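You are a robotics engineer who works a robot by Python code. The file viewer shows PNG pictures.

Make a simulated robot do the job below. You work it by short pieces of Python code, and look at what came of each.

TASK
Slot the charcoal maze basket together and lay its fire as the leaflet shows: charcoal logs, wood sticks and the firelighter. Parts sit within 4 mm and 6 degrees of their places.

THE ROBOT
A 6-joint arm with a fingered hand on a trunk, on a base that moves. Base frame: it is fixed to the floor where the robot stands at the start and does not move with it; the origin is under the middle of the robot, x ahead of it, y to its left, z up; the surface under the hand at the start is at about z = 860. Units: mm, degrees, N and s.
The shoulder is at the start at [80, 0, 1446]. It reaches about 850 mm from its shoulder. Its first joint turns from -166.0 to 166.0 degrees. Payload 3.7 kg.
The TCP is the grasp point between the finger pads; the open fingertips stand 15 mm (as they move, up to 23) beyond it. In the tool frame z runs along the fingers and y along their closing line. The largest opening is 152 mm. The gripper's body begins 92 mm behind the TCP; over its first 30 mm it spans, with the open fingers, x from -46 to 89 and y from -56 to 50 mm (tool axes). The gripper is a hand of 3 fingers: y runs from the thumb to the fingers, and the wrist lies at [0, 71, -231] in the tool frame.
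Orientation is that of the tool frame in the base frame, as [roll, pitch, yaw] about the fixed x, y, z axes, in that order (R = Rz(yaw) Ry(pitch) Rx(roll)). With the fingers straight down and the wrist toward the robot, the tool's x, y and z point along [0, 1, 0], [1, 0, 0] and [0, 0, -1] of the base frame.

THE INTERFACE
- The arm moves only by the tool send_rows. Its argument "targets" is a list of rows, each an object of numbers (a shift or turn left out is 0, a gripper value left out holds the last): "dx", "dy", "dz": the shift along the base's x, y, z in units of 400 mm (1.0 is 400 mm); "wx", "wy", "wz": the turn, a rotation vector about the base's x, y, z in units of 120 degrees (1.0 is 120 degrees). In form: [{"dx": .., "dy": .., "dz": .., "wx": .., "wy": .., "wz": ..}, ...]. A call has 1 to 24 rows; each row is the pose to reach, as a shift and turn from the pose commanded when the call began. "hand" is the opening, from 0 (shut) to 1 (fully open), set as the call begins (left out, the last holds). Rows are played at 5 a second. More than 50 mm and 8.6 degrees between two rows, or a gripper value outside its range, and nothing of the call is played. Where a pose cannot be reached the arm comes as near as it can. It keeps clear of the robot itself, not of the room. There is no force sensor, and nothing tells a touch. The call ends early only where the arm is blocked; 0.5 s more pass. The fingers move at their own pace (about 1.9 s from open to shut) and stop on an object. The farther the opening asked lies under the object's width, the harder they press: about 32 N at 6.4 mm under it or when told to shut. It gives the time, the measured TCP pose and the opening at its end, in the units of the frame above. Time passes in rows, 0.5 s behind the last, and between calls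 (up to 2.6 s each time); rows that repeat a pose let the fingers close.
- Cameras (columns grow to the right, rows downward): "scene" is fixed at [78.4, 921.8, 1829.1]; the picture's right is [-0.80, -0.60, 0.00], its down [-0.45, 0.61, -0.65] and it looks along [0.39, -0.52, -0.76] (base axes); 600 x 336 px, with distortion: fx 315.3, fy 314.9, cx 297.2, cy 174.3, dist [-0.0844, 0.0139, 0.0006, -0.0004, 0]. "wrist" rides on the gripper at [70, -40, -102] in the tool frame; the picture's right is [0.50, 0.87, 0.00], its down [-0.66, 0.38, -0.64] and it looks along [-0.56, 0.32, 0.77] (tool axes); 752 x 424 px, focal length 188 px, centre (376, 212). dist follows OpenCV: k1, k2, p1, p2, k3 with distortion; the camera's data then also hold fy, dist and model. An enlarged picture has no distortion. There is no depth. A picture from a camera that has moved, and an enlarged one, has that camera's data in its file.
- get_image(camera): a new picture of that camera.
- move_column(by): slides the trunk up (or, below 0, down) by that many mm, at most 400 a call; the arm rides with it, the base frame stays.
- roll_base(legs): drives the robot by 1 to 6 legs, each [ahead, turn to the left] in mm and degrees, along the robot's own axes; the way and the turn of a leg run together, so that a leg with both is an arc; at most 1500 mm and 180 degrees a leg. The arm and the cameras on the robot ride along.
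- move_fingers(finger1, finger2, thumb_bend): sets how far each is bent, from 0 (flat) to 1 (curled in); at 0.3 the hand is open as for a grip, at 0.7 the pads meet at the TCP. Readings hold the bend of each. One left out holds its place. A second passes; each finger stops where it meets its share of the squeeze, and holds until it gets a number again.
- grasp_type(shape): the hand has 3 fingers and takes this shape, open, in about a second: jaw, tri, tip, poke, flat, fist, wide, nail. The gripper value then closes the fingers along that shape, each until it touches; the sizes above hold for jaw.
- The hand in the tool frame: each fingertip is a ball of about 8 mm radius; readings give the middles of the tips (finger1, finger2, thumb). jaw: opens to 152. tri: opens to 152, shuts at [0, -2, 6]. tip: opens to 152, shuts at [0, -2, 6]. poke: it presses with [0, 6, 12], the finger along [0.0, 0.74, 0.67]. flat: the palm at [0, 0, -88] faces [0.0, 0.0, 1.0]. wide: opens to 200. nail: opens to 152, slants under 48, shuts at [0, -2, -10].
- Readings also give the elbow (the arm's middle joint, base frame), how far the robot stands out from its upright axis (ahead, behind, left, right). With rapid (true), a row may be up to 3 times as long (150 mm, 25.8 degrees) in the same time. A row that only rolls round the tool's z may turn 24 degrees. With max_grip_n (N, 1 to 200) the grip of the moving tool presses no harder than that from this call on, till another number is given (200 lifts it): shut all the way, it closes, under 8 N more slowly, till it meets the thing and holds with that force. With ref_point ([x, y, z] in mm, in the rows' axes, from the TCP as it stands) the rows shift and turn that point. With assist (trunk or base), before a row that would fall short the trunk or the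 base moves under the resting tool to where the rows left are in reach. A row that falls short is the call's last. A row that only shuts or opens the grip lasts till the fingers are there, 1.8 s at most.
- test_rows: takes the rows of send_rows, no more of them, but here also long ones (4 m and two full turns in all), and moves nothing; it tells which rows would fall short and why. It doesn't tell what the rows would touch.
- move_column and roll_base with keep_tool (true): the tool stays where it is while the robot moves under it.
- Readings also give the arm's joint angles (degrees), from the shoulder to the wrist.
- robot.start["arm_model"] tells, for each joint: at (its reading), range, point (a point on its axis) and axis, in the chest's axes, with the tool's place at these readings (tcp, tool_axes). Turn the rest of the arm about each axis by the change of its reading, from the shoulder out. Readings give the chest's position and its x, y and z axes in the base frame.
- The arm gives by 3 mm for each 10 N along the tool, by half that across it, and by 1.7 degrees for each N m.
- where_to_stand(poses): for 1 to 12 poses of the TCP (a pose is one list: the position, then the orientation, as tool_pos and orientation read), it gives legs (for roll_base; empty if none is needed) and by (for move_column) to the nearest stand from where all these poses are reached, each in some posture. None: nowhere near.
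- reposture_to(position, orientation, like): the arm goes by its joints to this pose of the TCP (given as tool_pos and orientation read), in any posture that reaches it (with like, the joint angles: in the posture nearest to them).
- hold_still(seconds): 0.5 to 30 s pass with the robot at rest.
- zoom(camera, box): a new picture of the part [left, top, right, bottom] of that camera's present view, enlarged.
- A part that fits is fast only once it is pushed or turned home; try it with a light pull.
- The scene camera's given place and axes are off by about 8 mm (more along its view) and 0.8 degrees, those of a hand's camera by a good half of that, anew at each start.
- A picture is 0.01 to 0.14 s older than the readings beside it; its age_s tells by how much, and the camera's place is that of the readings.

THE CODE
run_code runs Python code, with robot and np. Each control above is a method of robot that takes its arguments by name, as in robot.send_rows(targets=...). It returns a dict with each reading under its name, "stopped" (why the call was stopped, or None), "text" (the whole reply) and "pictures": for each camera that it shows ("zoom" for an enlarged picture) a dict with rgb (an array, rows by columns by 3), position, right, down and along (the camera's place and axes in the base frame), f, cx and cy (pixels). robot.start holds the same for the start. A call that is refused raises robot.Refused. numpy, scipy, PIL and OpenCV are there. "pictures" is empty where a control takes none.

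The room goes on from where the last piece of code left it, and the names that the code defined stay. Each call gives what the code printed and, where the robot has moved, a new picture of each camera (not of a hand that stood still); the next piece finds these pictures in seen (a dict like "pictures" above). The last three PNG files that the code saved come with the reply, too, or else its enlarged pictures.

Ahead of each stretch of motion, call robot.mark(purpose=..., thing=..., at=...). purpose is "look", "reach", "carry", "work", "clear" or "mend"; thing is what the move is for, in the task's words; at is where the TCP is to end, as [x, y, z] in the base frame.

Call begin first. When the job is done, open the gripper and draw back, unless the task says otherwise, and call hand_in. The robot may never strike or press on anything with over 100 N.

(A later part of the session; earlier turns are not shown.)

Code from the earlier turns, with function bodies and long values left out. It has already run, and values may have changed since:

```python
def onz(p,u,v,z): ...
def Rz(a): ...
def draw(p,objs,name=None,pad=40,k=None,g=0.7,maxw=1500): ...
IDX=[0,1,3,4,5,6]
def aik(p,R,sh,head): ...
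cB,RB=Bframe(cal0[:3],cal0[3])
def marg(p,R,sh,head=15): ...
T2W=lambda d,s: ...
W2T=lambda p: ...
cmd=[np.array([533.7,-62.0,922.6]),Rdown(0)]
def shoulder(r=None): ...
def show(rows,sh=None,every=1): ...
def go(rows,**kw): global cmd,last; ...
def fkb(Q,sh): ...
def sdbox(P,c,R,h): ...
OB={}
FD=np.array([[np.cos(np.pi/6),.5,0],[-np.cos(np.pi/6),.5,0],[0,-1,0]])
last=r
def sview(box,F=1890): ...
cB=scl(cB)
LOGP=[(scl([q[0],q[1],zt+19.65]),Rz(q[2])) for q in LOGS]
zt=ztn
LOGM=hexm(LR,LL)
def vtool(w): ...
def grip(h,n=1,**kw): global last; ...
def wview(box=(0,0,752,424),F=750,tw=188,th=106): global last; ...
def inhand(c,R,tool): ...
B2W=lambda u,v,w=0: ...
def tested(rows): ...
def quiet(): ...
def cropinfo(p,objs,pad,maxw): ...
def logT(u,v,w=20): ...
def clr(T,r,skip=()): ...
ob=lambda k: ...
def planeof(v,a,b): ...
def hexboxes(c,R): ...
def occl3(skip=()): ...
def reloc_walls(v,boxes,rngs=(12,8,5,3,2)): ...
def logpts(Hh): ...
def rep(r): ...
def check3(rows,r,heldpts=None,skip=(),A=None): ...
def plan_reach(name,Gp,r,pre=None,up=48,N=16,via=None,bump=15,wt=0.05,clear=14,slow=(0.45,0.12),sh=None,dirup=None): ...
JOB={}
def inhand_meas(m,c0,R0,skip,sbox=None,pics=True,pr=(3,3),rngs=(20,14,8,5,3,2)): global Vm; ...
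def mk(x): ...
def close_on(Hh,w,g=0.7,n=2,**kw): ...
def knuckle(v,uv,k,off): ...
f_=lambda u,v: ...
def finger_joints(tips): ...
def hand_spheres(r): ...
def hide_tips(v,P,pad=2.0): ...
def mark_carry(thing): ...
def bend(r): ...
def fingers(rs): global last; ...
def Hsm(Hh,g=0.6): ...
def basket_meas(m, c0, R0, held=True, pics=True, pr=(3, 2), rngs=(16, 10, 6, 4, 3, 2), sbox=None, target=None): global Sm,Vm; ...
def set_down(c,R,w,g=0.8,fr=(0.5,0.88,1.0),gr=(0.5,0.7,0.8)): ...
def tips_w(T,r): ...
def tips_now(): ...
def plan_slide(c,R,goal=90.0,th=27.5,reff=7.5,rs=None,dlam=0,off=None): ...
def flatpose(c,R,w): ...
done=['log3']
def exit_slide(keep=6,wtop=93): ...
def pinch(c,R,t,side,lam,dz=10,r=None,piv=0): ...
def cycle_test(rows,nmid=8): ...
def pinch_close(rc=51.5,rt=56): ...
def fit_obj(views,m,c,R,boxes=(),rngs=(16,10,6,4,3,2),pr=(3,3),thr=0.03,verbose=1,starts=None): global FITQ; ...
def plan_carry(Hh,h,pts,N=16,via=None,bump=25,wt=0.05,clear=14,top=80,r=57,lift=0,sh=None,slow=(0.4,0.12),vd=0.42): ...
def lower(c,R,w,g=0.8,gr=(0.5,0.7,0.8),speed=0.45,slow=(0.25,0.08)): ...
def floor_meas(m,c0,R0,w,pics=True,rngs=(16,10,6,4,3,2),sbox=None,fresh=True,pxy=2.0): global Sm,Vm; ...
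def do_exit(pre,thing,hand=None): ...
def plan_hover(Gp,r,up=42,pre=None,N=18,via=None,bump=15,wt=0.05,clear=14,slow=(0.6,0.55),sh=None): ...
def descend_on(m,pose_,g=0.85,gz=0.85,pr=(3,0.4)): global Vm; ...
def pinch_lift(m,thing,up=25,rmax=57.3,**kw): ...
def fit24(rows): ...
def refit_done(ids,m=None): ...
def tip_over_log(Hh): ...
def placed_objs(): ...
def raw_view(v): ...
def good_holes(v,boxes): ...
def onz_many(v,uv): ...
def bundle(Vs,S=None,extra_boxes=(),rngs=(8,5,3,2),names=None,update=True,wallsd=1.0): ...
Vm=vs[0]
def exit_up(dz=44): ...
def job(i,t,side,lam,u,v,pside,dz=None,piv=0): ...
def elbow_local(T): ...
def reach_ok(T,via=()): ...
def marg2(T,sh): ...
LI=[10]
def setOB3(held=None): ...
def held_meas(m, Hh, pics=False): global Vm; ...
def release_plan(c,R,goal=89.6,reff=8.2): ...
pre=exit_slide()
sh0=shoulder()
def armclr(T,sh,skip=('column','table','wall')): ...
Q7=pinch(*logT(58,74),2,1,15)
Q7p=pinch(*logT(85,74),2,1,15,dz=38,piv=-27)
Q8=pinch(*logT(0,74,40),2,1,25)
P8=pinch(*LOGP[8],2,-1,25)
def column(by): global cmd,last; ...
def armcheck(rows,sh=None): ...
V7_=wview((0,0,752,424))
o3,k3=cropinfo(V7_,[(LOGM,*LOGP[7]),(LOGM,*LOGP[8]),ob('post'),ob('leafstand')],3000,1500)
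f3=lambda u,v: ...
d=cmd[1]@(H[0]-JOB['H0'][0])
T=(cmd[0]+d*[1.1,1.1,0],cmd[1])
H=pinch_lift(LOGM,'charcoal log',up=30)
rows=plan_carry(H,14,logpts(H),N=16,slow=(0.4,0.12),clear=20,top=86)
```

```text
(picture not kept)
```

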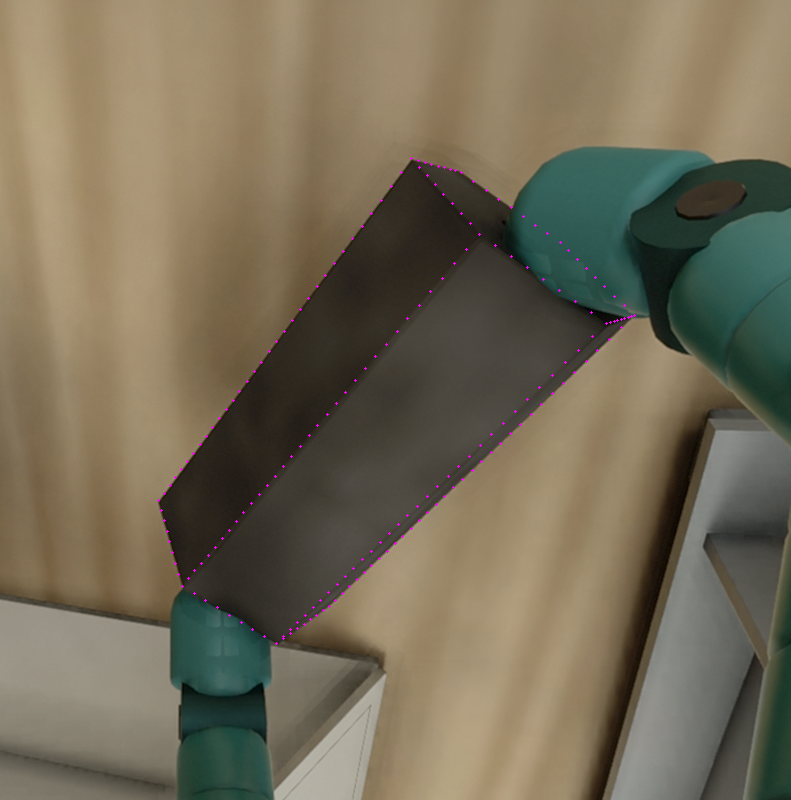

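```python
POST=T2W(667,-398)
pt,Rt=Vm['tool']; hgt=(pt+Rt@H[0])[2]-(zt+20); print('height',hgt)
Hp=H; robot.mark(purpose='mend',thing='charcoal log',at=(cmd[0]-[0,0,hgt+8]).tolist())
A=(cmd[0].copy(),cmd[1]); go([(A[0]-[0,0,hgt*f],A[1]) for f in(0.45,0.85,1.0)])
A=(cmd[0].copy(),cmd[1]); go([A,(A[0]-[0,0,6],A[1]),(A[0]-[0,0,8.3],A[1])],hand=111/152)
JOB['H0']=(JOB['H0'][0]+JOB['H0'][1]@[0,0,4.5],JOB['H0'][1])
H=inhand_meas(LOGM,cmd[0]+cmd[1]@JOB['H0'][0],cmd[1]@JOB['H0'][1],(JOB['name'],),pr=(3,0.5),pics=False)
assert np.linalg.norm(H[0]-JOB['H0'][0])<3.5
H=pinch_lift(LOGM,'charcoal log',up=30); print(tip_over_log(H))
rows=plan_carry(H,14,logpts(H),N=16,slow=(0.4,0.12),clear=20,top=86); tested(rows); armcheck(rows)
```

```text
height 25.485441158106028
t 230.5 pos [ 933.  -142.6  907.6] err [-0.68 -1.46  1.48] rot [ 0.17 -0.07  0.27] w 82.8 stop None
  r [55.85 56.54 58.2 ] z [6.  5.9 7. ] q [ 53.  35.  55.  25. -39. 149.]
t 232.4 pos [ 933.3 -140.4  899. ] err [-0.38  0.74  1.18] rot [ 0.17 -0.07  0.27] w 110.1 stop None
  r [64.24 64.06 62.6 ] z [6.8 6.4 6.5] q [ 53.  35.  52.  26. -37. 147.]
obj corr [ 0.56 -0.86  1.36 -0.89 -0.02  0.85] score 143 n 191 inl 0.90
in hand - plan [-0.37 -0.67 -0.42] (object axes [-0.37  0.54  0.58] ) rot [-0.92  0.1   0.53]
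t 233.6 pos [ 933.5 -140.2  897.1] err [-0.18  0.94 -0.72] rot [ 0.17 -0.07  0.27] w 84.0 stop None
  r [56.74 55.71 58.2 ] z [5.8 5.8 7.1] q [ 53.  35.  52.  27. -37. 147.]
  bend [0.45, 0.46, 0.45]
obj corr [ 2.37 -0.21  1.5   0.66  0.06 -0.7 ] score 137 n 169 inl 0.91
in hand - plan [ 0.98 -2.14 -1.3 ] (object axes [0.98 1.74 1.81] ) rot [-0.32  0.27 -0.48]
t 234.6 pos [ 934.  -140.9  929.3] err [0.32 0.24 1.48] rot [ 0.17 -0.07  0.27] w 84.0 stop None
  r [56.74 55.71 58.2 ] z [5.8 5.8 7.1] q [ 53.  34.  61.  23. -44. 152.]
obj corr [ 0.51 -2.55  0.83  0.03 -0.11  0.17] score 138 n 169 inl 0.93
in hand - plan [ 0.92 -2.08 -1.18] (object axes [0.92 1.71 1.68] ) rot [-0.35  0.27 -0.49]
[[ 47.56  -0.85   4.67]
 [-49.43  -1.67   4.21]]
free: {'len': 231.0, 'rot': 37.4, 'tilt': 15.2, 'clear': 16.0, 'ends': 16.0, 'mid': 20.0, 'jm': 19.0}
11 rows
clear: 21leaflet 21leaflet 22h:E2 19h:E2 22h:L1 23h:L1 23h:D1 11h:D1 9E2 7E2 7D1
arm clear 67 fat
at 235 s; pictures: scene, wrist, z.png, a.png
```

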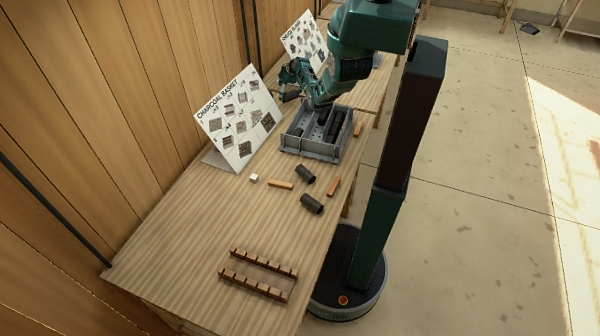

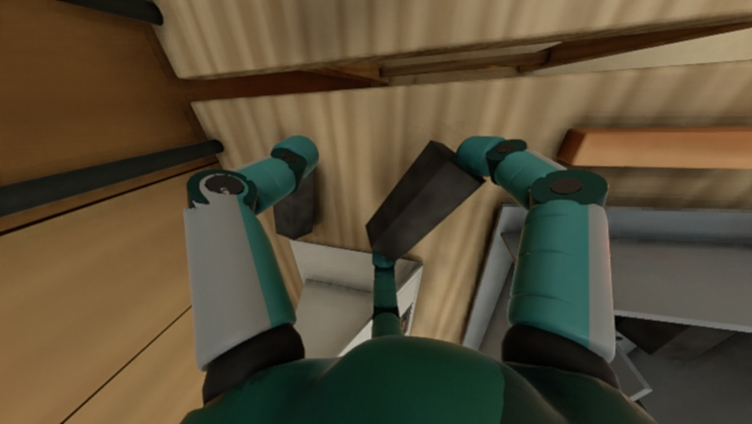

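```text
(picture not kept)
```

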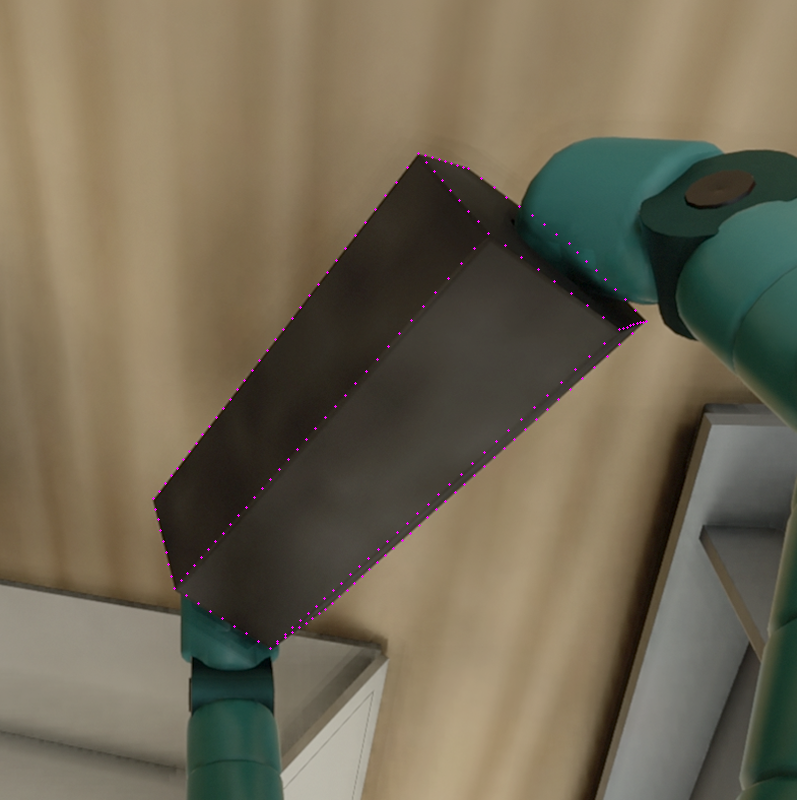

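```python
JOB['v']=75.5; rows=plan_carry(H,14,logpts(H),N=16,slow=(0.4,0.12),clear=20,top=86)
go(rows)
c,R,H=held_meas(LOGM,H); assert FITQ[3]>0.8 and np.abs((RB.T@(c-cB))[:2]-[JOB['u'],JOB['v']]).max()<5
pv,Rv=vtool(Vm); tg=B2W(58,75.5,20)-c; setOB3(JOB['name']); print('at floor: held %.1f %s'%clr((pv+tg,Rv),56.5),'open %.1f %s'%clr((pv+tg,Rv),62.5),'%.1f %s'%clr((pv+tg,Rv),60.5))
set_down(c,R,19.9); JOB['v']=74
c,R,H=held_meas(LOGM,H,pics=True)
rows=plan_slide(c,R,goal=89.6,reff=8.2,dlam=-7)
```

```text
free: {'len': 229.8, 'rot': 37.4, 'tilt': 15.3, 'clear': 16.0, 'ends': 16.0, 'mid': 20.3, 'jm': 19.2}
11 rows
clear: 21leaflet 21leaflet 22h:E2 19h:E2 22h:L1 22h:L1 23h:L1 11h:L1 9E2 7E2 7E2
t 237.1 pos [769.9 -47.1 933.5] err [-0.15 -1.03  1.32] rot [ 0.26 -0.02  0.11] w 84.0 stop None
  r [56.74 55.71 58.2 ] z [5.8 5.8 7.1] q [ 68.  11.  99.  51. -87. 117.]
obj corr [ 0.24  0.18  0.57  0.73 -0.18  0.05] score 137 n 168 inl 0.93
moved in the grip [0.24 0.18 0.57]
n 325 med 0.53 inl 0.7 sd 
cam corr [ 0.17 -1.56 -0.14  0.27  0.08  0.  ]
vision-cmd [-0.22 -1.44  0.99] object uvw [57.96 74.26 35.53] rot [0.66 0.12 0.06]
at floor: held 1.4 D1 open 1.0 D1 1.1 D1
move [  0.03   1.08 -15.77] [-0.33 -0.09 -0.05]
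t 237.9 pos [770.4 -44.9 916.8] err [-0.7   0.87  0.39] rot [ 0.16 -0.08 -0.05] w 84.0 stop None
  r [56.74 55.71 58.2 ] z [5.8 5.8 7.1] q [ 67.  11.  96.  51. -84. 115.]
obj corr [ 0.06 -0.01  0.07 -0.22 -0.07  0.05] score 137 n 167 inl 0.92
moved in the grip [ 0.06 -0.01  0.07]
n 288 med 0.61 inl 0.68 sd 
cam corr [ 1.84 -0.59 -1.02  0.22  0.34 -0.  ]
vision-cmd [-0.24 -0.61  0.77] object uvw [58.05 75.99 19.86] rot [-0.15 -0.    0.07]
I 1 tip offset 0.8 from 2.7 to 37.9 tip v 71.0 -> 79.3 -> 77.3
clear: 2D1 4D1 8E2 14E2 12E2 10E2 7E2 6E2
W to log [1.7, 8.9, 20.8, 30.5, 36.2, 36.2, 36.2] joint margin [31, 33, 34, 36, 34, 34, 36, 36] max turn 7.4
at 238 s; pictures: scene, wrist, z.png, a.png
```

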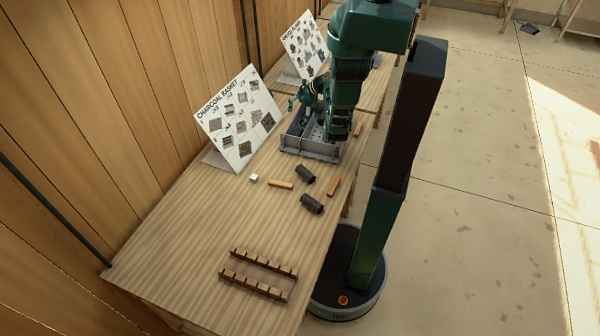

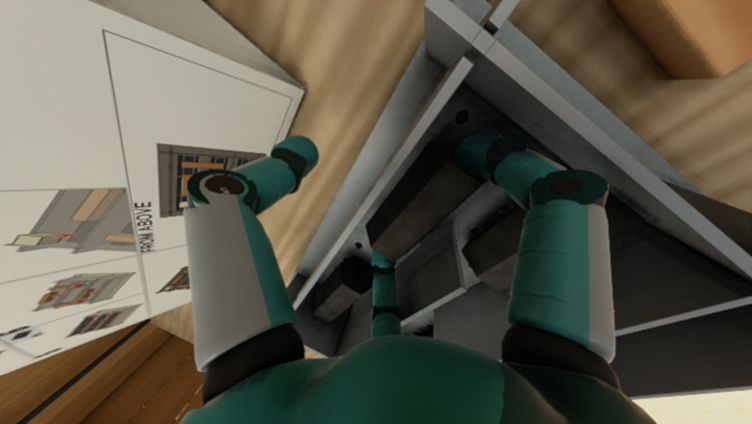

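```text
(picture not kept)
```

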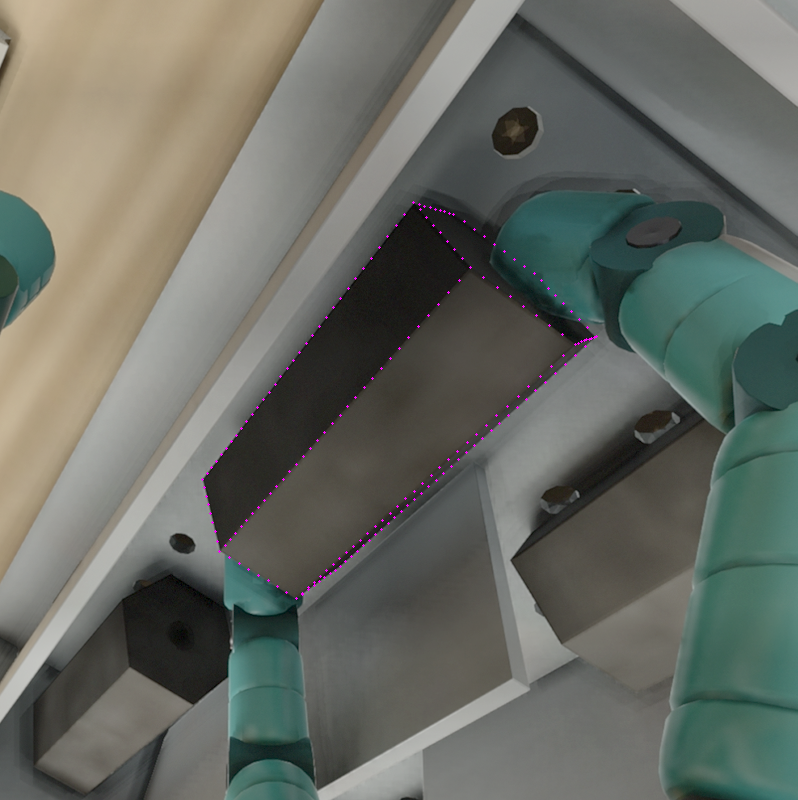

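```python
robot.mark(purpose='work',thing='charcoal log',at=rows[-1][0].tolist())
grip(110/152)
c,R=floor_meas(LOGM,c,R,20,pics=False)
LOGP[7]=flatpose(c,R,20); done.append('log7')
vs,o_=bundle([Vm],None,names=['log7','log6','log0'],update=False,wallsd=0.6); Vm=vs[0]; c,R=o_[6][1:]; done.remove('log7')
assert (np.array(last['fingertips'])*FD).sum(1).min()>60
rows=plan_slide(c,R,goal=89.6,reff=8.2,dlam=-7,off=0.8)[1:]; armcheck(rows)
go(rows)
c,R=floor_meas(LOGM,B2W(90,74,20),JOB['Rp'],20,rngs=(24,16,10,6,4,3,2),pics=False)
LOGP[7]=flatpose(c,R,20); done.append('log7')
vs,o_=bundle([Vm],sview([275,95,350,170]),names=['log7','log6','log0']); draw(vs[0],o_[6:],'a.png',pad=150,maxw=1100,g=0.55);
```

```text
t 239.1 pos [770.4 -45.  916.7] err [-0.7   0.77  0.29] rot [ 0.03 -0.02 -0.05] w 107.8 stop None
  r [63.69 63.18 63.3 ] z [6.2 6.1 7.1] q [ 67.  11.  96.  51. -84. 115.]
n 285 med 0.71 inl 0.66 sd 
cam corr [ 1.76 -0.47 -0.78  0.16  0.27  0.01]
vision-cmd [-0.17 -0.65  0.7 ]
obj corr [ 0.11 -0.27 -0.07 -0.08 -0.02 -0.04] score 150 n 187 inl 0.90
object uvw [58.15 75.72 19.93] rot [-0.08 -0.05  0.03]
holes [2]
n 444 med 0.28 inl 0.82 sd 
cam [ 0.95 -0.53 -0.41  0.08  0.12 -0.06]
walls {'L1': [0.0, 0.4, -0.0, -0.1], 'L2': [0.0, -0.0, 0.0, 0.0], 'E1': [0.1, -0.1, -0.1, -0.0], 'E2': [0.4, -0.1, 0.2, -0.1], 'D1': [-0.1, -0.3, 0.2, -0.2], 'D2': [0.9, 0.4, 0.2, -0.1]}
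  log7 [58.1 75.2 20. ] yaw -0.1
  log6 [-89.2  73.7  20. ] yaw -1.2
  log0 [89.9 -1.1 20. ] yaw -0.4
I 1 tip offset 0.8 from 2.8 to 37.9 tip v 70.6 -> 77.3 -> 76.0
clear: 1D1 3D1 7E2 14E2 12E2 10E2 6E2 6E2
W to log [1.8, 8.6, 20.6, 30.2, 35.9, 35.9, 35.9] joint margin [31, 32, 34, 36, 34, 34, 36, 36] max turn 7.4
arm clear 67 fat
t 240.8 pos [783.4 -66.9 947.1] err [-1.58  0.06 -0.48] rot [ 0.1   0.44 -0.03] w 108.6 stop None
  r [63.69 63.18 63.3 ] z [6.2 6.1 7.1] q [ 57.   3. 111.  31. -70. 109.]
n 252 med 0.53 inl 0.75 sd 
cam corr [ 0.81 -0.19  1.47  0.    0.08 -0.05]
vision-cmd [ 0.08 -2.19  0.32]
obj corr [-1.71  0.49 -0.17 -0.01  0.01  1.72] score 108 n 169 inl 0.74
object uvw [88.29 74.49 19.83] rot [-0.01 -0.01  1.72]
holes [4]
n 854 med 0.18 inl 0.85 sd 
cam [ 0.88 -0.02  1.32 -0.02  0.14  0.  ]
walls {'L1': [0.2, -0.0, 0.0, -0.0], 'L2': [0.1, -0.1, -0.1, 0.0], 'E1': [-0.1, 0.1, -0.0, 0.0], 'E2': [-0.3, -0.1, 0.3, 0.0], 'D1': [0.0, -0.0, -0.0, -0.0], 'D2': [-0.0, 0.2, 0.3, 0.0]}
  log7 [88.1 74.5 20. ] yaw 1.8
  log6 [-89.1  73.7  20. ] yaw -0.9
  log0 [90.  -0.2 20. ] yaw 0.4
at 241 s; pictures: scene, wrist, z.png, a.png
```

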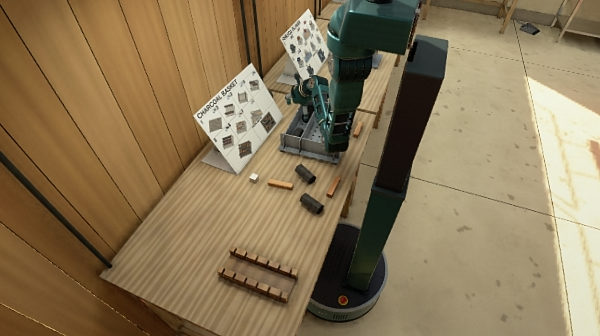

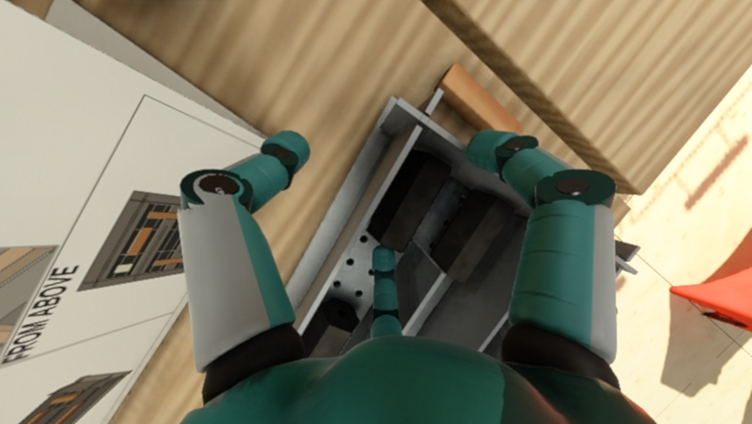

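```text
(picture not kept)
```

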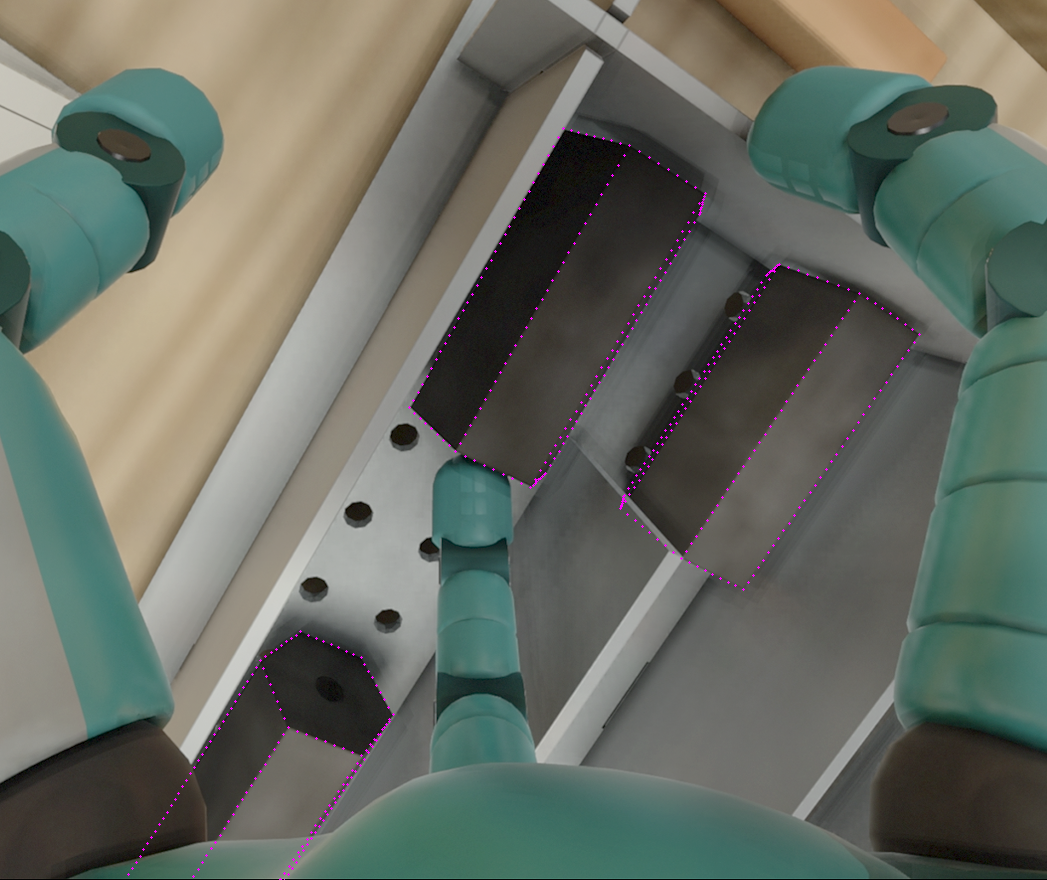

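```python
go([(cmd[0]+RB[:,0]*2.1+RB[:,1]*0.3,cmd[1])])
c,R=floor_meas(LOGM,B2W(90,74.5,20),Rz(1.5)@JOB['Rp'],20,pics=False); LOGP[7]=flatpose(c,R,20)
vs,o_=bundle([Vm],sview([275,95,350,170]),names=['log7','log6','log0'],wallsd=0.6); quiet()
pre=exit_slide()
LI[0]=0; setOB3(); OB['post']=(OB['post'][0],OB['post'][1],np.array([11,11,450.]))
for lam in(22,25,28):
  for piv in(0,-4,4):
    P=pinch(*LOGP[8],2,-1,lam,9,piv=piv); HP,HR=hand_spheres(65); W=P[0]+HP@P[1].T
    print(lam,piv,{k:round(float((sdbox(W,*OB[k])-HR).min())) for k in('post','wall','leaflet','leafstand')},[round(aik(*P,shoulder()[0]-[0,0,d_],shoulder()[1])[1]) for d_ in(60,80,100,120)],'place %.0f %s'%clr(pinch(*logT(0,74,40.5),2,1,lam,9),60,skip=('log6','log7')))
LI[0]=10; print(W2T(P[0]+P[1]@(FD[2]*65+[0,0,6])))
```

```text
t 241.3 pos [784.  -69.  948.3] err [-1.89 -0.13  0.72] rot [ 0.1   0.44 -0.03] w 108.6 stop None
  r [63.69 63.18 63.3 ] z [6.2 6.1 7.1] q [ 57.   3. 111.  31. -70. 109.]
n 254 med 0.22 inl 0.87 sd 
cam corr [ 1.08  0.1   0.65  0.02  0.04 -0.1 ]
vision-cmd [-1.07 -2.    0.11]
obj corr [-0.91  0.05 -0.22 -0.06  0.02 -0.05] score 109 n 169 inl 0.73
object uvw [89.08 74.53 19.78] rot [-0.06 -0.    1.45]
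holes [4]
n 857 med 0.18 inl 0.87 sd 
cam [ 1.15  0.23  0.73  0.    0.07 -0.08]
walls {'L1': [0.0, -0.0, 0.0, 0.0], 'L2': [-0.1, -0.1, -0.0, 0.1], 'E1': [-0.0, 0.0, -0.0, 0.0], 'E2': [-0.1, -0.0, 0.0, 0.0], 'D1': [-0.1, -0.0, -0.0, -0.0], 'D2': [0.0, 0.1, 0.1, 0.0]}
  log7 [89.  74.6 20. ] yaw 1.5
  log6 [-89.1  73.7  20. ] yaw -1.0
  log0 [90.  -0.2 20. ] yaw 0.4
22 0 {'post': 5, 'wall': 15, 'leaflet': 18, 'leafstand': 23} [-3, 5, 13, 20] place 8 D1
22 -4 {'post': 3, 'wall': 16, 'leaflet': 29, 'leafstand': 26} [-9, -1, 6, 13] place 8 D1
22 4 {'post': 8, 'wall': 14, 'leaflet': 7, 'leafstand': 20} [3, 12, 19, 26] place 8 D1
25 0 {'post': 6, 'wall': 17, 'leaflet': 17, 'leafstand': 22} [3, 11, 19, 26] place 6 D1
25 -4 {'post': 4, 'wall': 18, 'leaflet': 27, 'leafstand': 26} [-4, 4, 12, 19] place 6 D1
25 4 {'post': 9, 'wall': 16, 'leaflet': 6, 'leafstand': 20} [8, 17, 25, 32] place 6 D1
28 0 {'post': 8, 'wall': 19, 'leaflet': 15, 'leafstand': 22} [7, 16, 24, 31] place 5 D1
28 -4 {'post': 5, 'wall': 20, 'leaflet': 26, 'leafstand': 25} [1, 9, 17, 25] place 5 D1
28 4 {'post': 10, 'wall': 18, 'leaflet': 4, 'leafstand': 19} [13, 22, 30, 37] place 5 D1
[ 650.14 -367.56]
at 241 s; pictures: scene, wrist, z.png
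```

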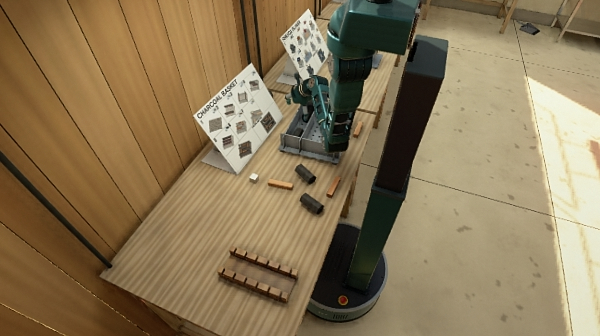

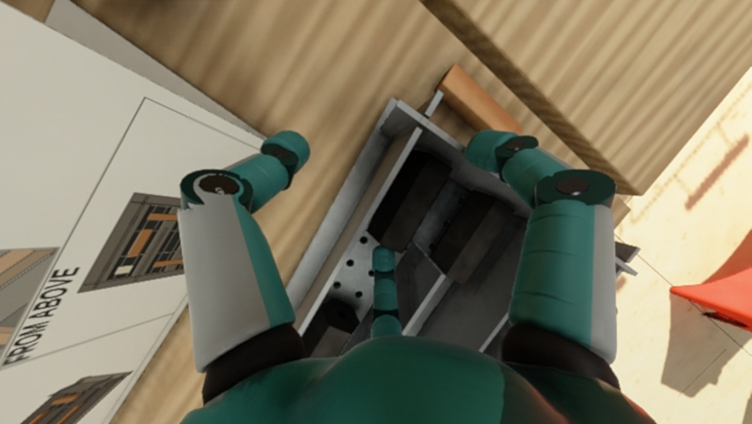

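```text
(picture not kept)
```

```python
_s3=setOB3
def setOB3(held=None):
    _s3(held); OB['post']=(OB['post'][0],OB['post'][1],np.array([11,11,450.]))
job(8,2,-1,26,0,74,1,dz=9.5)
LI[0]=4
rows=plan_hover(JOB['G'],65,up=150,pre=pre,N=18,slow=(0.45,0.3),clear=16); show(rows,every=2); tested(rows); armcheck(rows)
LI[0]=0; setOB3(); check3(rows,65)
dn=[(rows[-1][0]-[0,0,z],rows[-1][1]) for z in range(15,151,15)]; check3(dn,65,A=rows[-1],skip=('log8',))
shh=(shoulder()[0]-[0,0,112],shoulder()[1]); armcheck(dn[-3:],shh); print([marg(*x,*shh)[0] for x in dn[-3:]]); LI[0]=10
```

```text
psi pick 179 place -163
free: {'len': 291.1, 'rot': 26.7, 'tilt': 26.0, 'clear': 5.5, 'ends': 5.5, 'mid': 16.0, 'jm': 21.5}
11 rows
clear: 1log7 12log7 21E2 25L1 28L1 36leaflet 38leaflet 16leaflet 10leaflet 1leaflet -4leaflet
0 [784. -64. 959.] T [ 333. -265.] yaw -161 tilt 24 (array([ 58.,   6., 112.,  32., -76., 113.]), 35)
2 [784. -62. 985.] T [ 333. -263.] yaw -162 tilt 12 (array([ 62.,  15., 108.,  39., -91., 124.]), 24)
4 [ 850.  -76. 1012.] T [ 393. -294.] yaw -165 tilt 13 (array([ 59.,  25.,  96.,  40., -86., 130.]), 29)
6 [ 937.  -93. 1033.] T [ 473. -333.] yaw -170 tilt 18 (array([ 54.,  36.,  79.,  40., -73., 132.]), 40)
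8 [1021. -100. 1054.] T [ 552. -360.] yaw -175 tilt 24 (array([ 50.,  46.,  60.,  42., -57., 132.]), 40)
10 [1058.  -83. 1058.] T [ 592. -354.] yaw 179 tilt 26 (array([ 46.,  49.,  55.,  39., -48., 138.]), 34)
arm clear 68 fat
clear: 1log7 12log7 21E2 25L1 28L1 42leaflet 43leaflet 22leaflet 15leaflet 6leaflet 0leaflet
clear: 0leaflet 3leaflet 7post 7post 7post 7post 7post 7post 7post 7post
arm clear 51 leaflet
[np.float64(17.730277800748297), np.float64(15.258313919144598), np.float64(12.61397894757988)]
at 241 s; pictures: scene, wrist
```

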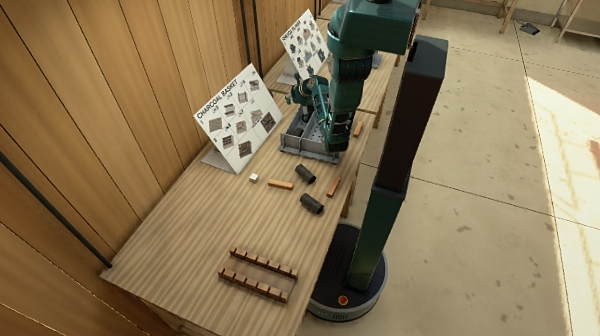

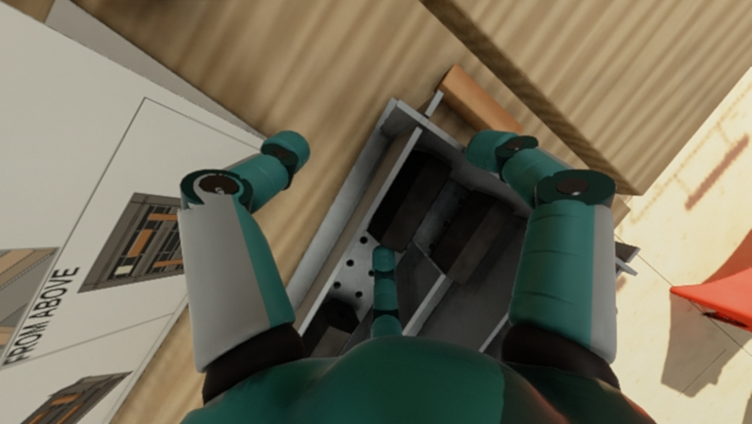

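```python
OFF8=np.array([-35,-24,55.]); G8=JOB['G']
LI[0]=4
rows=plan_hover((G8[0]+OFF8,G8[1]),65,up=112,pre=pre,N=18,slow=(0.45,0.3),clear=18); tested(rows); armcheck(rows)
LI[0]=0; setOB3(); check3(rows,65)
dn=[(rows[-1][0]-[0,0,z],rows[-1][1]) for z in range(14,113,14)]+[(G8[0]+o,G8[1]) for o in([-22,-10,40],[-10,0,24],[-4,0,11],[0,0,0])]; check3(dn,65,A=rows[-1]); LI[0]=10
```

```text
free: {'len': 260.2, 'rot': 26.2, 'tilt': 26.0, 'clear': 6.6, 'ends': 6.6, 'mid': 18.0, 'jm': 21.5}
10 rows
clear: 1log7 13log7 21E2 26L1 34L1 42leaflet 43leaflet 20leaflet 15leaflet 15leaflet
arm clear 68 fat
clear: 1log7 13log7 21E2 26L1 34L1 47leaflet 48leaflet 26leaflet 21leaflet 20leaflet
clear: 20leaflet 20leaflet 19leaflet 17leaflet 17leaflet 17leaflet 17leaflet 18leaflet 19leaflet 10log8 5log8 5log8
at 241 s; pictures: scene, wrist
```

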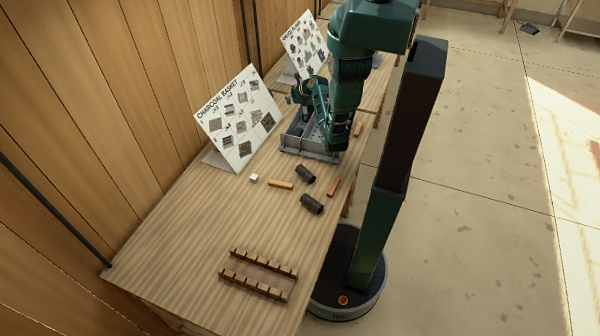

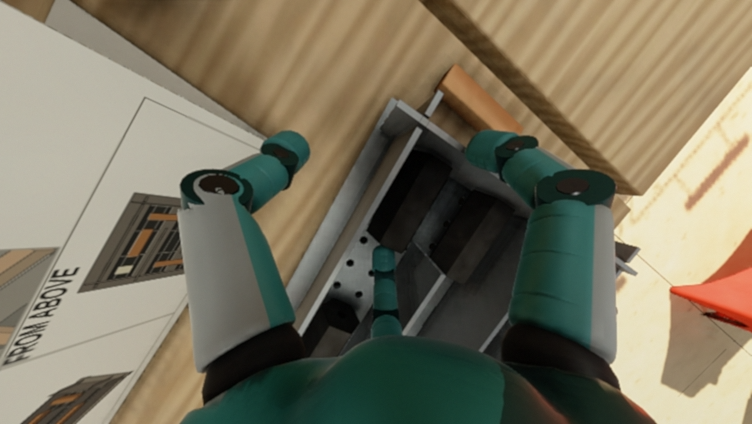

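```python
robot.mark(purpose='reach',thing='charcoal log',at=G8[0].tolist())
go(rows,hand=115/152)
column(-112)
Vm=wview((0,0,752,424)); pt,Rt=Vm['tool']
c,R=fit_obj([Vm],LOGM,*LOGP[8],boxes=occl3(('log8',)),rngs=(16,10,6,4,3,2),pr=([3,3,1.5],[0.3,0.3,2])); print(c-LOGP[8][0],pt-cmd[0])
LI[0]=0; setOB3(); draw(Vm,[(LOGM,c,R),ob('post'),ob('leafstand'),ob('leaflet')],'b.png',pad=3000,maxw=1500); LI[0]=10
```

```text
t 244.0 pos [1024.8 -106.1 1079.5] err [1.86 0.92 4.91] rot [ 0.2  -0.    0.18] w 113.1 stop None
  r [65.72 66.14 65.8 ] z [6.  5.2 5.9] q [ 50.  46.  65.  39. -56. 140.]
t 245.9 pos [1024.9 -106.1  968.1] err [1.96 0.92 5.51] rot [0.   0.   0.08] w 113.1 stop None
  r [65.72 66.14 65.8 ] z [6.  5.2 5.9] q [ 50.  46.  64.  39. -56. 140.]
  chest moved -109.29999999999995
obj corr [1.47 3.28 0.29 0.17 0.19 0.16] score 154 n 200 inl 0.88
[-3.25  1.53  0.29] [-0.54  1.81  5.48]
at 246 s; pictures: scene, wrist, b.png
```

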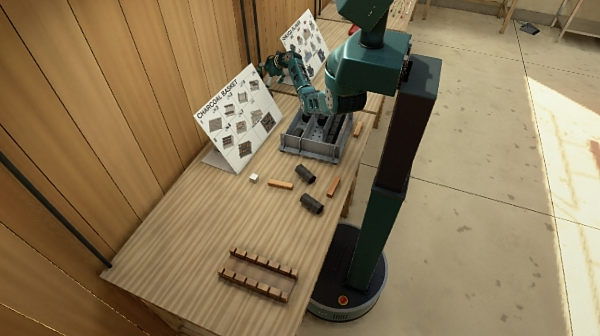

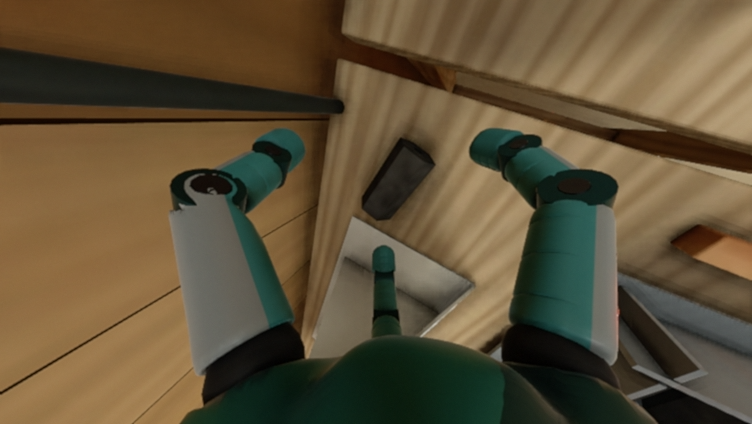

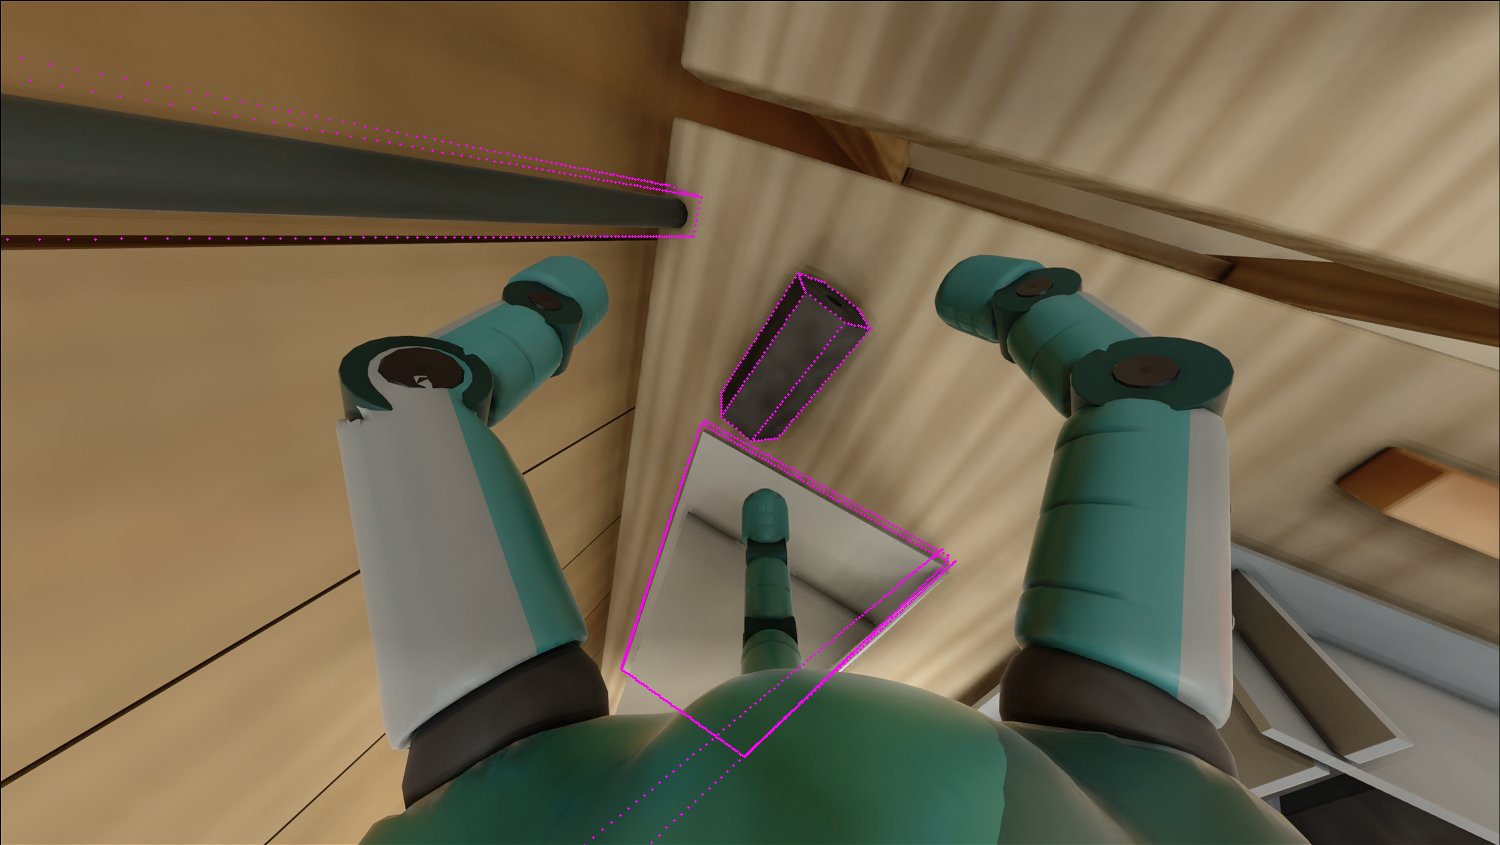

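```python
Hh=inhand(c,R,(pt,Rt)); cc=cmd[0]+cmd[1]@Hh[0]; d=(cc-LOGP[8][0])*[0.9,0.9,0.85]; print(d)
T=G8[0]+d; rows=[(T+o,G8[1]) for o in([-27,-15,48],[-16,-4,34],[-8,0,19],[-2.5,0,6],[0,0,0])]; tested(rows)
go(rows)
H=inhand_meas(LOGM,cmd[0]+cmd[1]@JOB['H0'][0],cmd[1]@JOB['H0'][1],(JOB['name'],),pr=(3,0.5)); print(tip_over_log(H))
```

```text
[-2.26 -0.3  -4.41]
t 247.2 pos [1059.   -82.3  906.9] err [3.32 1.02 3.73] rot [0.2  0.1  0.18] w 113.1 stop None
  r [65.72 66.14 65.8 ] z [6.  5.2 5.9] q [ 46.  48.  47.  44. -42. 131.]
obj corr [ 0.97 -1.14  5.38 -0.19  0.21  0.26] score 126 n 190 inl 0.86
in hand - plan [0.47 0.39 0.68] (object axes [-0.47  0.05 -0.78] ) rot [-0.3   0.25  0.15]
[[-48.07  -0.43  10.29]
 [ 48.92  -0.68  10.71]]
at 247 s; pictures: scene, wrist, a.png
```

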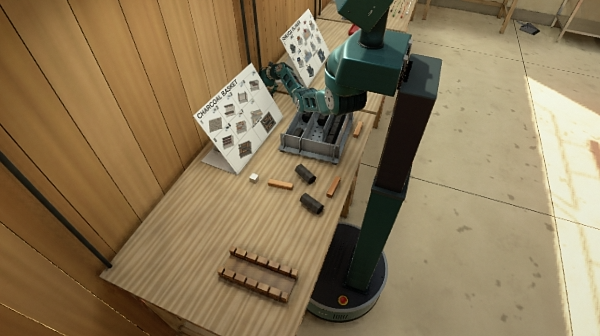

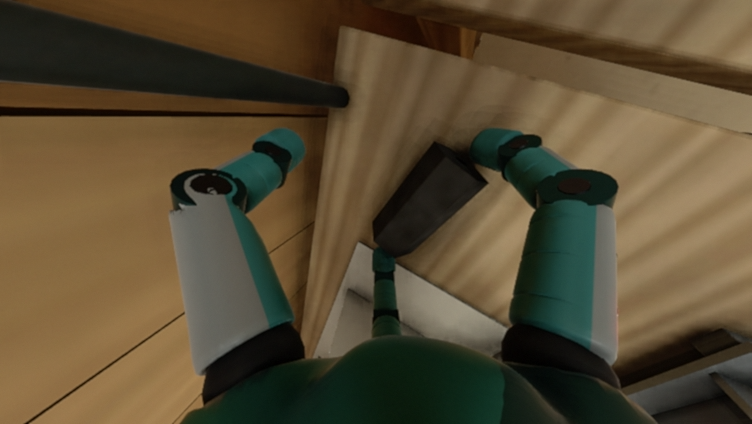

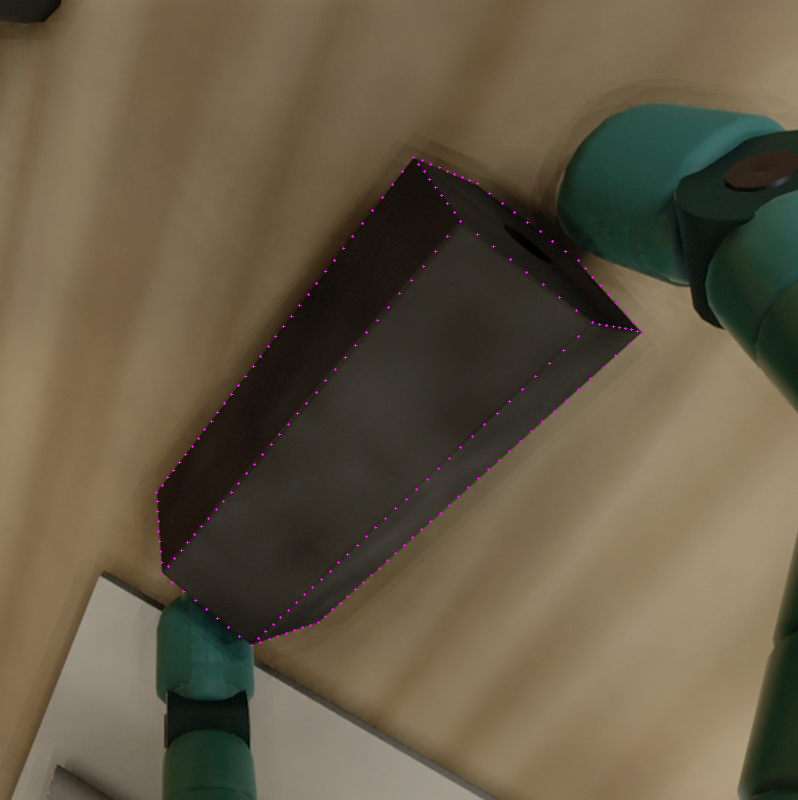

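```python
rn=pinch_close()
H=inhand_meas(LOGM,cmd[0]+cmd[1]@H[0]+[1,0,4],cmd[1]@H[1],(JOB['name'],),pr=(3,1),pics=False)
assert rn[:2].mean()<57.3 and np.linalg.norm(H[0]-JOB['H0'][0])<4.5
mark_carry('charcoal log'); T=cmd[0].copy()
go([(T+o,cmd[1]) for o in([0,0,7],[-9,-5,20],[-24,-16,34],[-35,-24,40])])
def regrab(m,Hh,pics=True):
    V=wview((0,0,752,370)); pt,Rt=V['tool']; c0,R0=pt+Rt@Hh[0],Rt@Hh[1]; rg=(16,10,6,4,3,2)
    c,R=fit_obj([V],m,c0,R0,boxes=occl3((JOB['name'],)),pr=([1,1,5],[2.5,1.2,1]),starts=[(np.zeros(6),rg),(np.zeros(6),rg[2:]),(np.r_[0,0,-5,0,0,0],rg),(np.r_[0,0,-9,0,0,0],rg)])
    Hn=inhand(c,R,(pt,Rt)); print('moved in the grip',Hh[1].T@(Hn[0]-Hh[0]))
    if pics: draw(V,[(m,c,R)],'a.png',pad=200,maxw=900,g=0.6)
    else: quiet()
    return Hn
H=regrab(LOGM,H); print(tip_over_log(H))
LI[0]=0; setOB3('log8'); check3([(cmd[0]+[0,0,z],cmd[1]) for z in range(20,121,20)],57,logpts(H)); LI[0]=10
```

```text
t 248.2 pos [1058.9  -82.3  906.7] err [3.22 1.02 3.53] rot [0.2  0.1  0.18] w 82.9 stop None
  r [55.42 56.27 57.3 ] z [6.4 5.9 6. ] q [ 46.  48.  47.  44. -42. 131.]
  bend [0.45, 0.45, 0.44]
obj corr [ 1.7  -1.05  2.27  0.   -0.05  0.46] score 112 n 162 inl 0.80
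in hand - plan [ 0.14 -0.69  0.71] (object axes [-0.14 -0.93 -0.34] ) rot [-0.36  0.23  0.53]
t 249.5 pos [1021.9 -105.6  947.3] err [1.22 1.72 4.13] rot [ 0.1  -0.1   0.08] w 82.9 stop None
  r [55.42 56.27 57.3 ] z [6.4 5.9 6. ] q [ 50.  45.  63.  40. -53. 138.]
obj corr [ 0.09 -0.06 -0.14 -0.32 -0.28 -0.09] score 120 n 162 inl 0.88
moved in the grip [ 0.09 -0.06 -0.14]
[[-48.44   0.8   10.26]
 [ 48.56   0.05  10.15]]
clear: 19leaflet 18leaflet 18leaflet 18leaflet 20leaflet 24leaflet
at 249 s; pictures: scene, wrist, z.png, a.png
```

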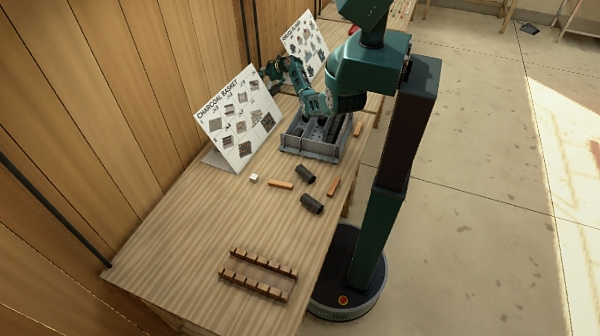

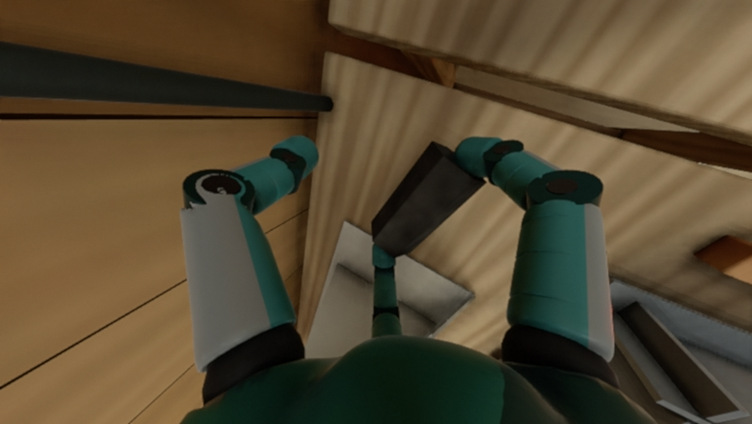

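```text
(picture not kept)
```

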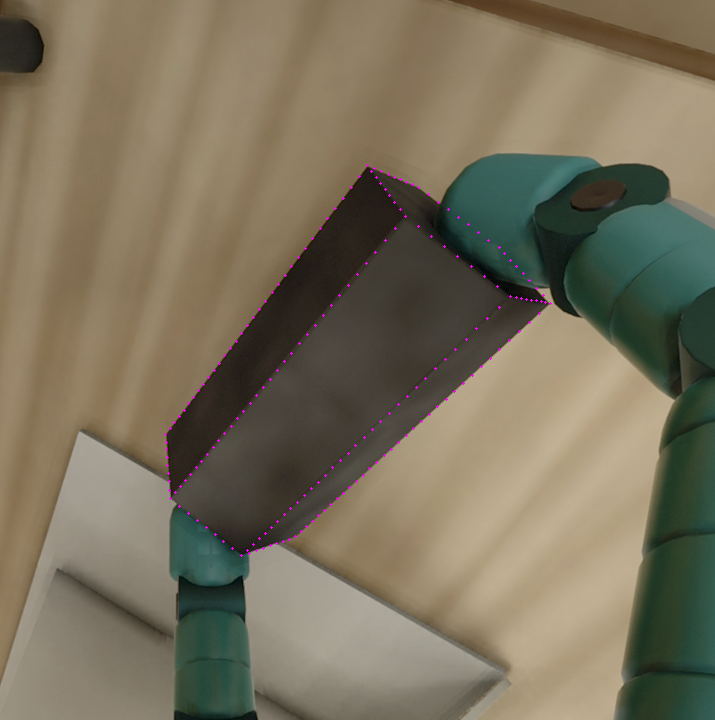

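```python
column(97)
H=regrab(LOGM,H,pics=False)
JOB['u']=0; JOB['v']=74.5
rows=plan_carry(H,52,logpts(H),N=16,slow=(0.4,0.15),clear=20,top=88,lift=1e-3,bump=0); show(rows,every=2); tested(rows); assert armcheck(rows)>35
go(rows)
c,R,H=held_meas(LOGM,H)
vs,o_=bundle([Vm],None,extra_boxes=hexboxes(c,R),names=['log7','log6','log0'],update=False,wallsd=0.6); Vm=vs[0]; pv,Rv=vtool(Vm); c,R=pv+Rv@H[0],Rv@H[1]; print(RB.T@(c-cB),RB.T@(pv-cmd[0]))
draw(Vm,o_[6:]+[(LOGM,c,R)],'a.png',pad=150,maxw=1100,g=0.55);
```

```text
t 251.2 pos [1022.  -105.5 1043.1] err [1.32 1.82 2.93] rot [0.1  0.1  0.08] w 82.9 stop None
  r [55.42 56.27 57.3 ] z [6.4 5.9 6. ] q [ 50.  44.  63.  40. -53. 138.]
  chest moved 96.0
obj corr [ 0.05  0.02 -0.09 -0.05  0.01 -0.02] score 117 n 161 inl 0.83
moved in the grip [ 0.05  0.02 -0.09]
free: {'len': 303.6, 'rot': 18.0, 'tilt': 26.0, 'clear': 18.0, 'ends': 18.0, 'mid': 20.0, 'jm': 22.1}
10 rows
clear: 11leaflet 14leaflet 24h:leaflet 35leaflet 27h:L1 23h:L1 23h:L1 24h:L1 17h:L1 12h:L1
0 [ 995. -111. 1040.] T [ 524. -365.] yaw -179 tilt 26 (array([ 53.,  41.,  69.,  42., -58., 136.]), 36)
2 [ 909.  -88. 1034.] T [ 447. -321.] yaw -174 tilt 26 (array([ 59.,  29.,  91.,  47., -72., 135.]), 37)
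4 [ 826.  -40. 1025.] T [ 379. -253.] yaw -169 tilt 26 (array([ 64.,  16., 110.,  53., -83., 135.]), 32)
6 [ 757.    3. 1019.] T [ 323. -193.] yaw -164 tilt 26 (array([ 70.,   6., 123.,  59., -92., 133.]), 23)
8 [750.   7. 990.] T [ 318. -187.] yaw -163 tilt 26 (array([ 71.,   3., 120.,  60., -90., 127.]), 25)
9 [750.   7. 980.] T [ 318. -187.] yaw -163 tilt 26 (array([ 71.,   2., 119.,  61., -89., 125.]), 26)
arm clear 53 fat
t 253.8 pos [753.7   8.7 983.8] err [3.34 1.56 3.38] rot [ 0.21  0.02 -0.08] w 82.7 stop None
  r [55.42 56.27 57.3 ] z [6.4 5.9 6. ] q [ 70.   3. 119.  60. -89. 126.]
obj corr [ 0.05  0.2  -5.22  2.52 -0.25 -0.15] score 125 n 158 inl 0.92
moved in the grip [ 0.05  0.2  -5.22]
n 375 med 0.35 inl 0.75 sd 
cam corr [ 0.97  0.45  0.21 -0.02  0.05 -0.01]
vision-cmd [-0.76  3.61  4.43] object uvw [-0.85 77.95 71.19] rot [-2.19  0.3  -0.21]
holes [5]
n 452 med 0.21 inl 0.86 sd 
cam [ 0.98  0.06  0.19  0.05  0.05 -0.01]
walls {'L1': [-0.1, 0.1, -0.0, -0.0], 'L2': [0.0, -0.1, 0.0, 0.0], 'E1': [-0.0, 0.0, 0.1, 0.0], 'E2': [0.1, 0.1, -0.2, -0.0], 'D1': [0.0, -0.2, 0.0, 0.0], 'D2': [0.5, -0.1, 0.1, -0.1]}
  log7 [89.  74.6 20. ] yaw 1.5
  log6 [-89.2  73.8  20. ] yaw -1.1
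  log0 [90.  -0.1 20. ] yaw 0.5
[-0.65 77.88 71.24] [-0.51  3.52  4.48]
at 254 s; pictures: scene, wrist, z.png, a.png
```

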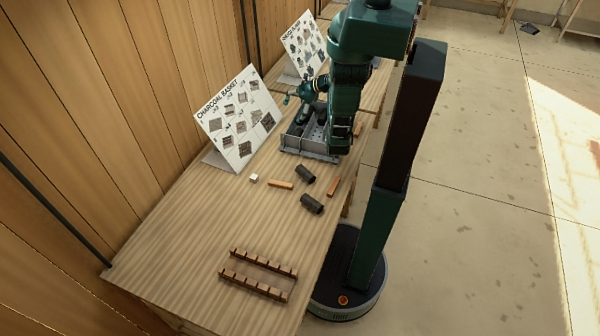

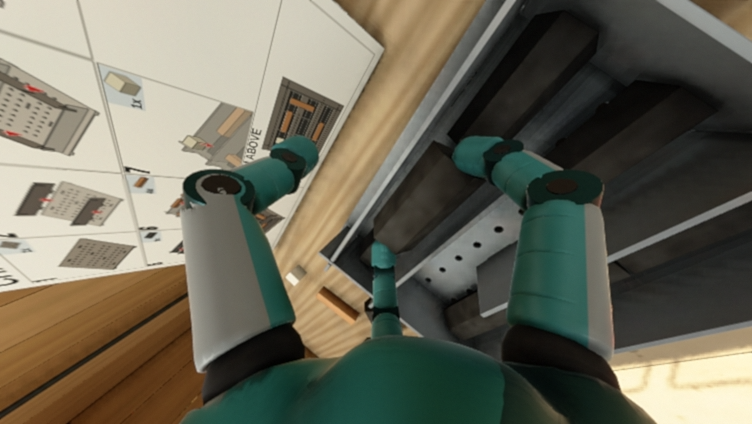

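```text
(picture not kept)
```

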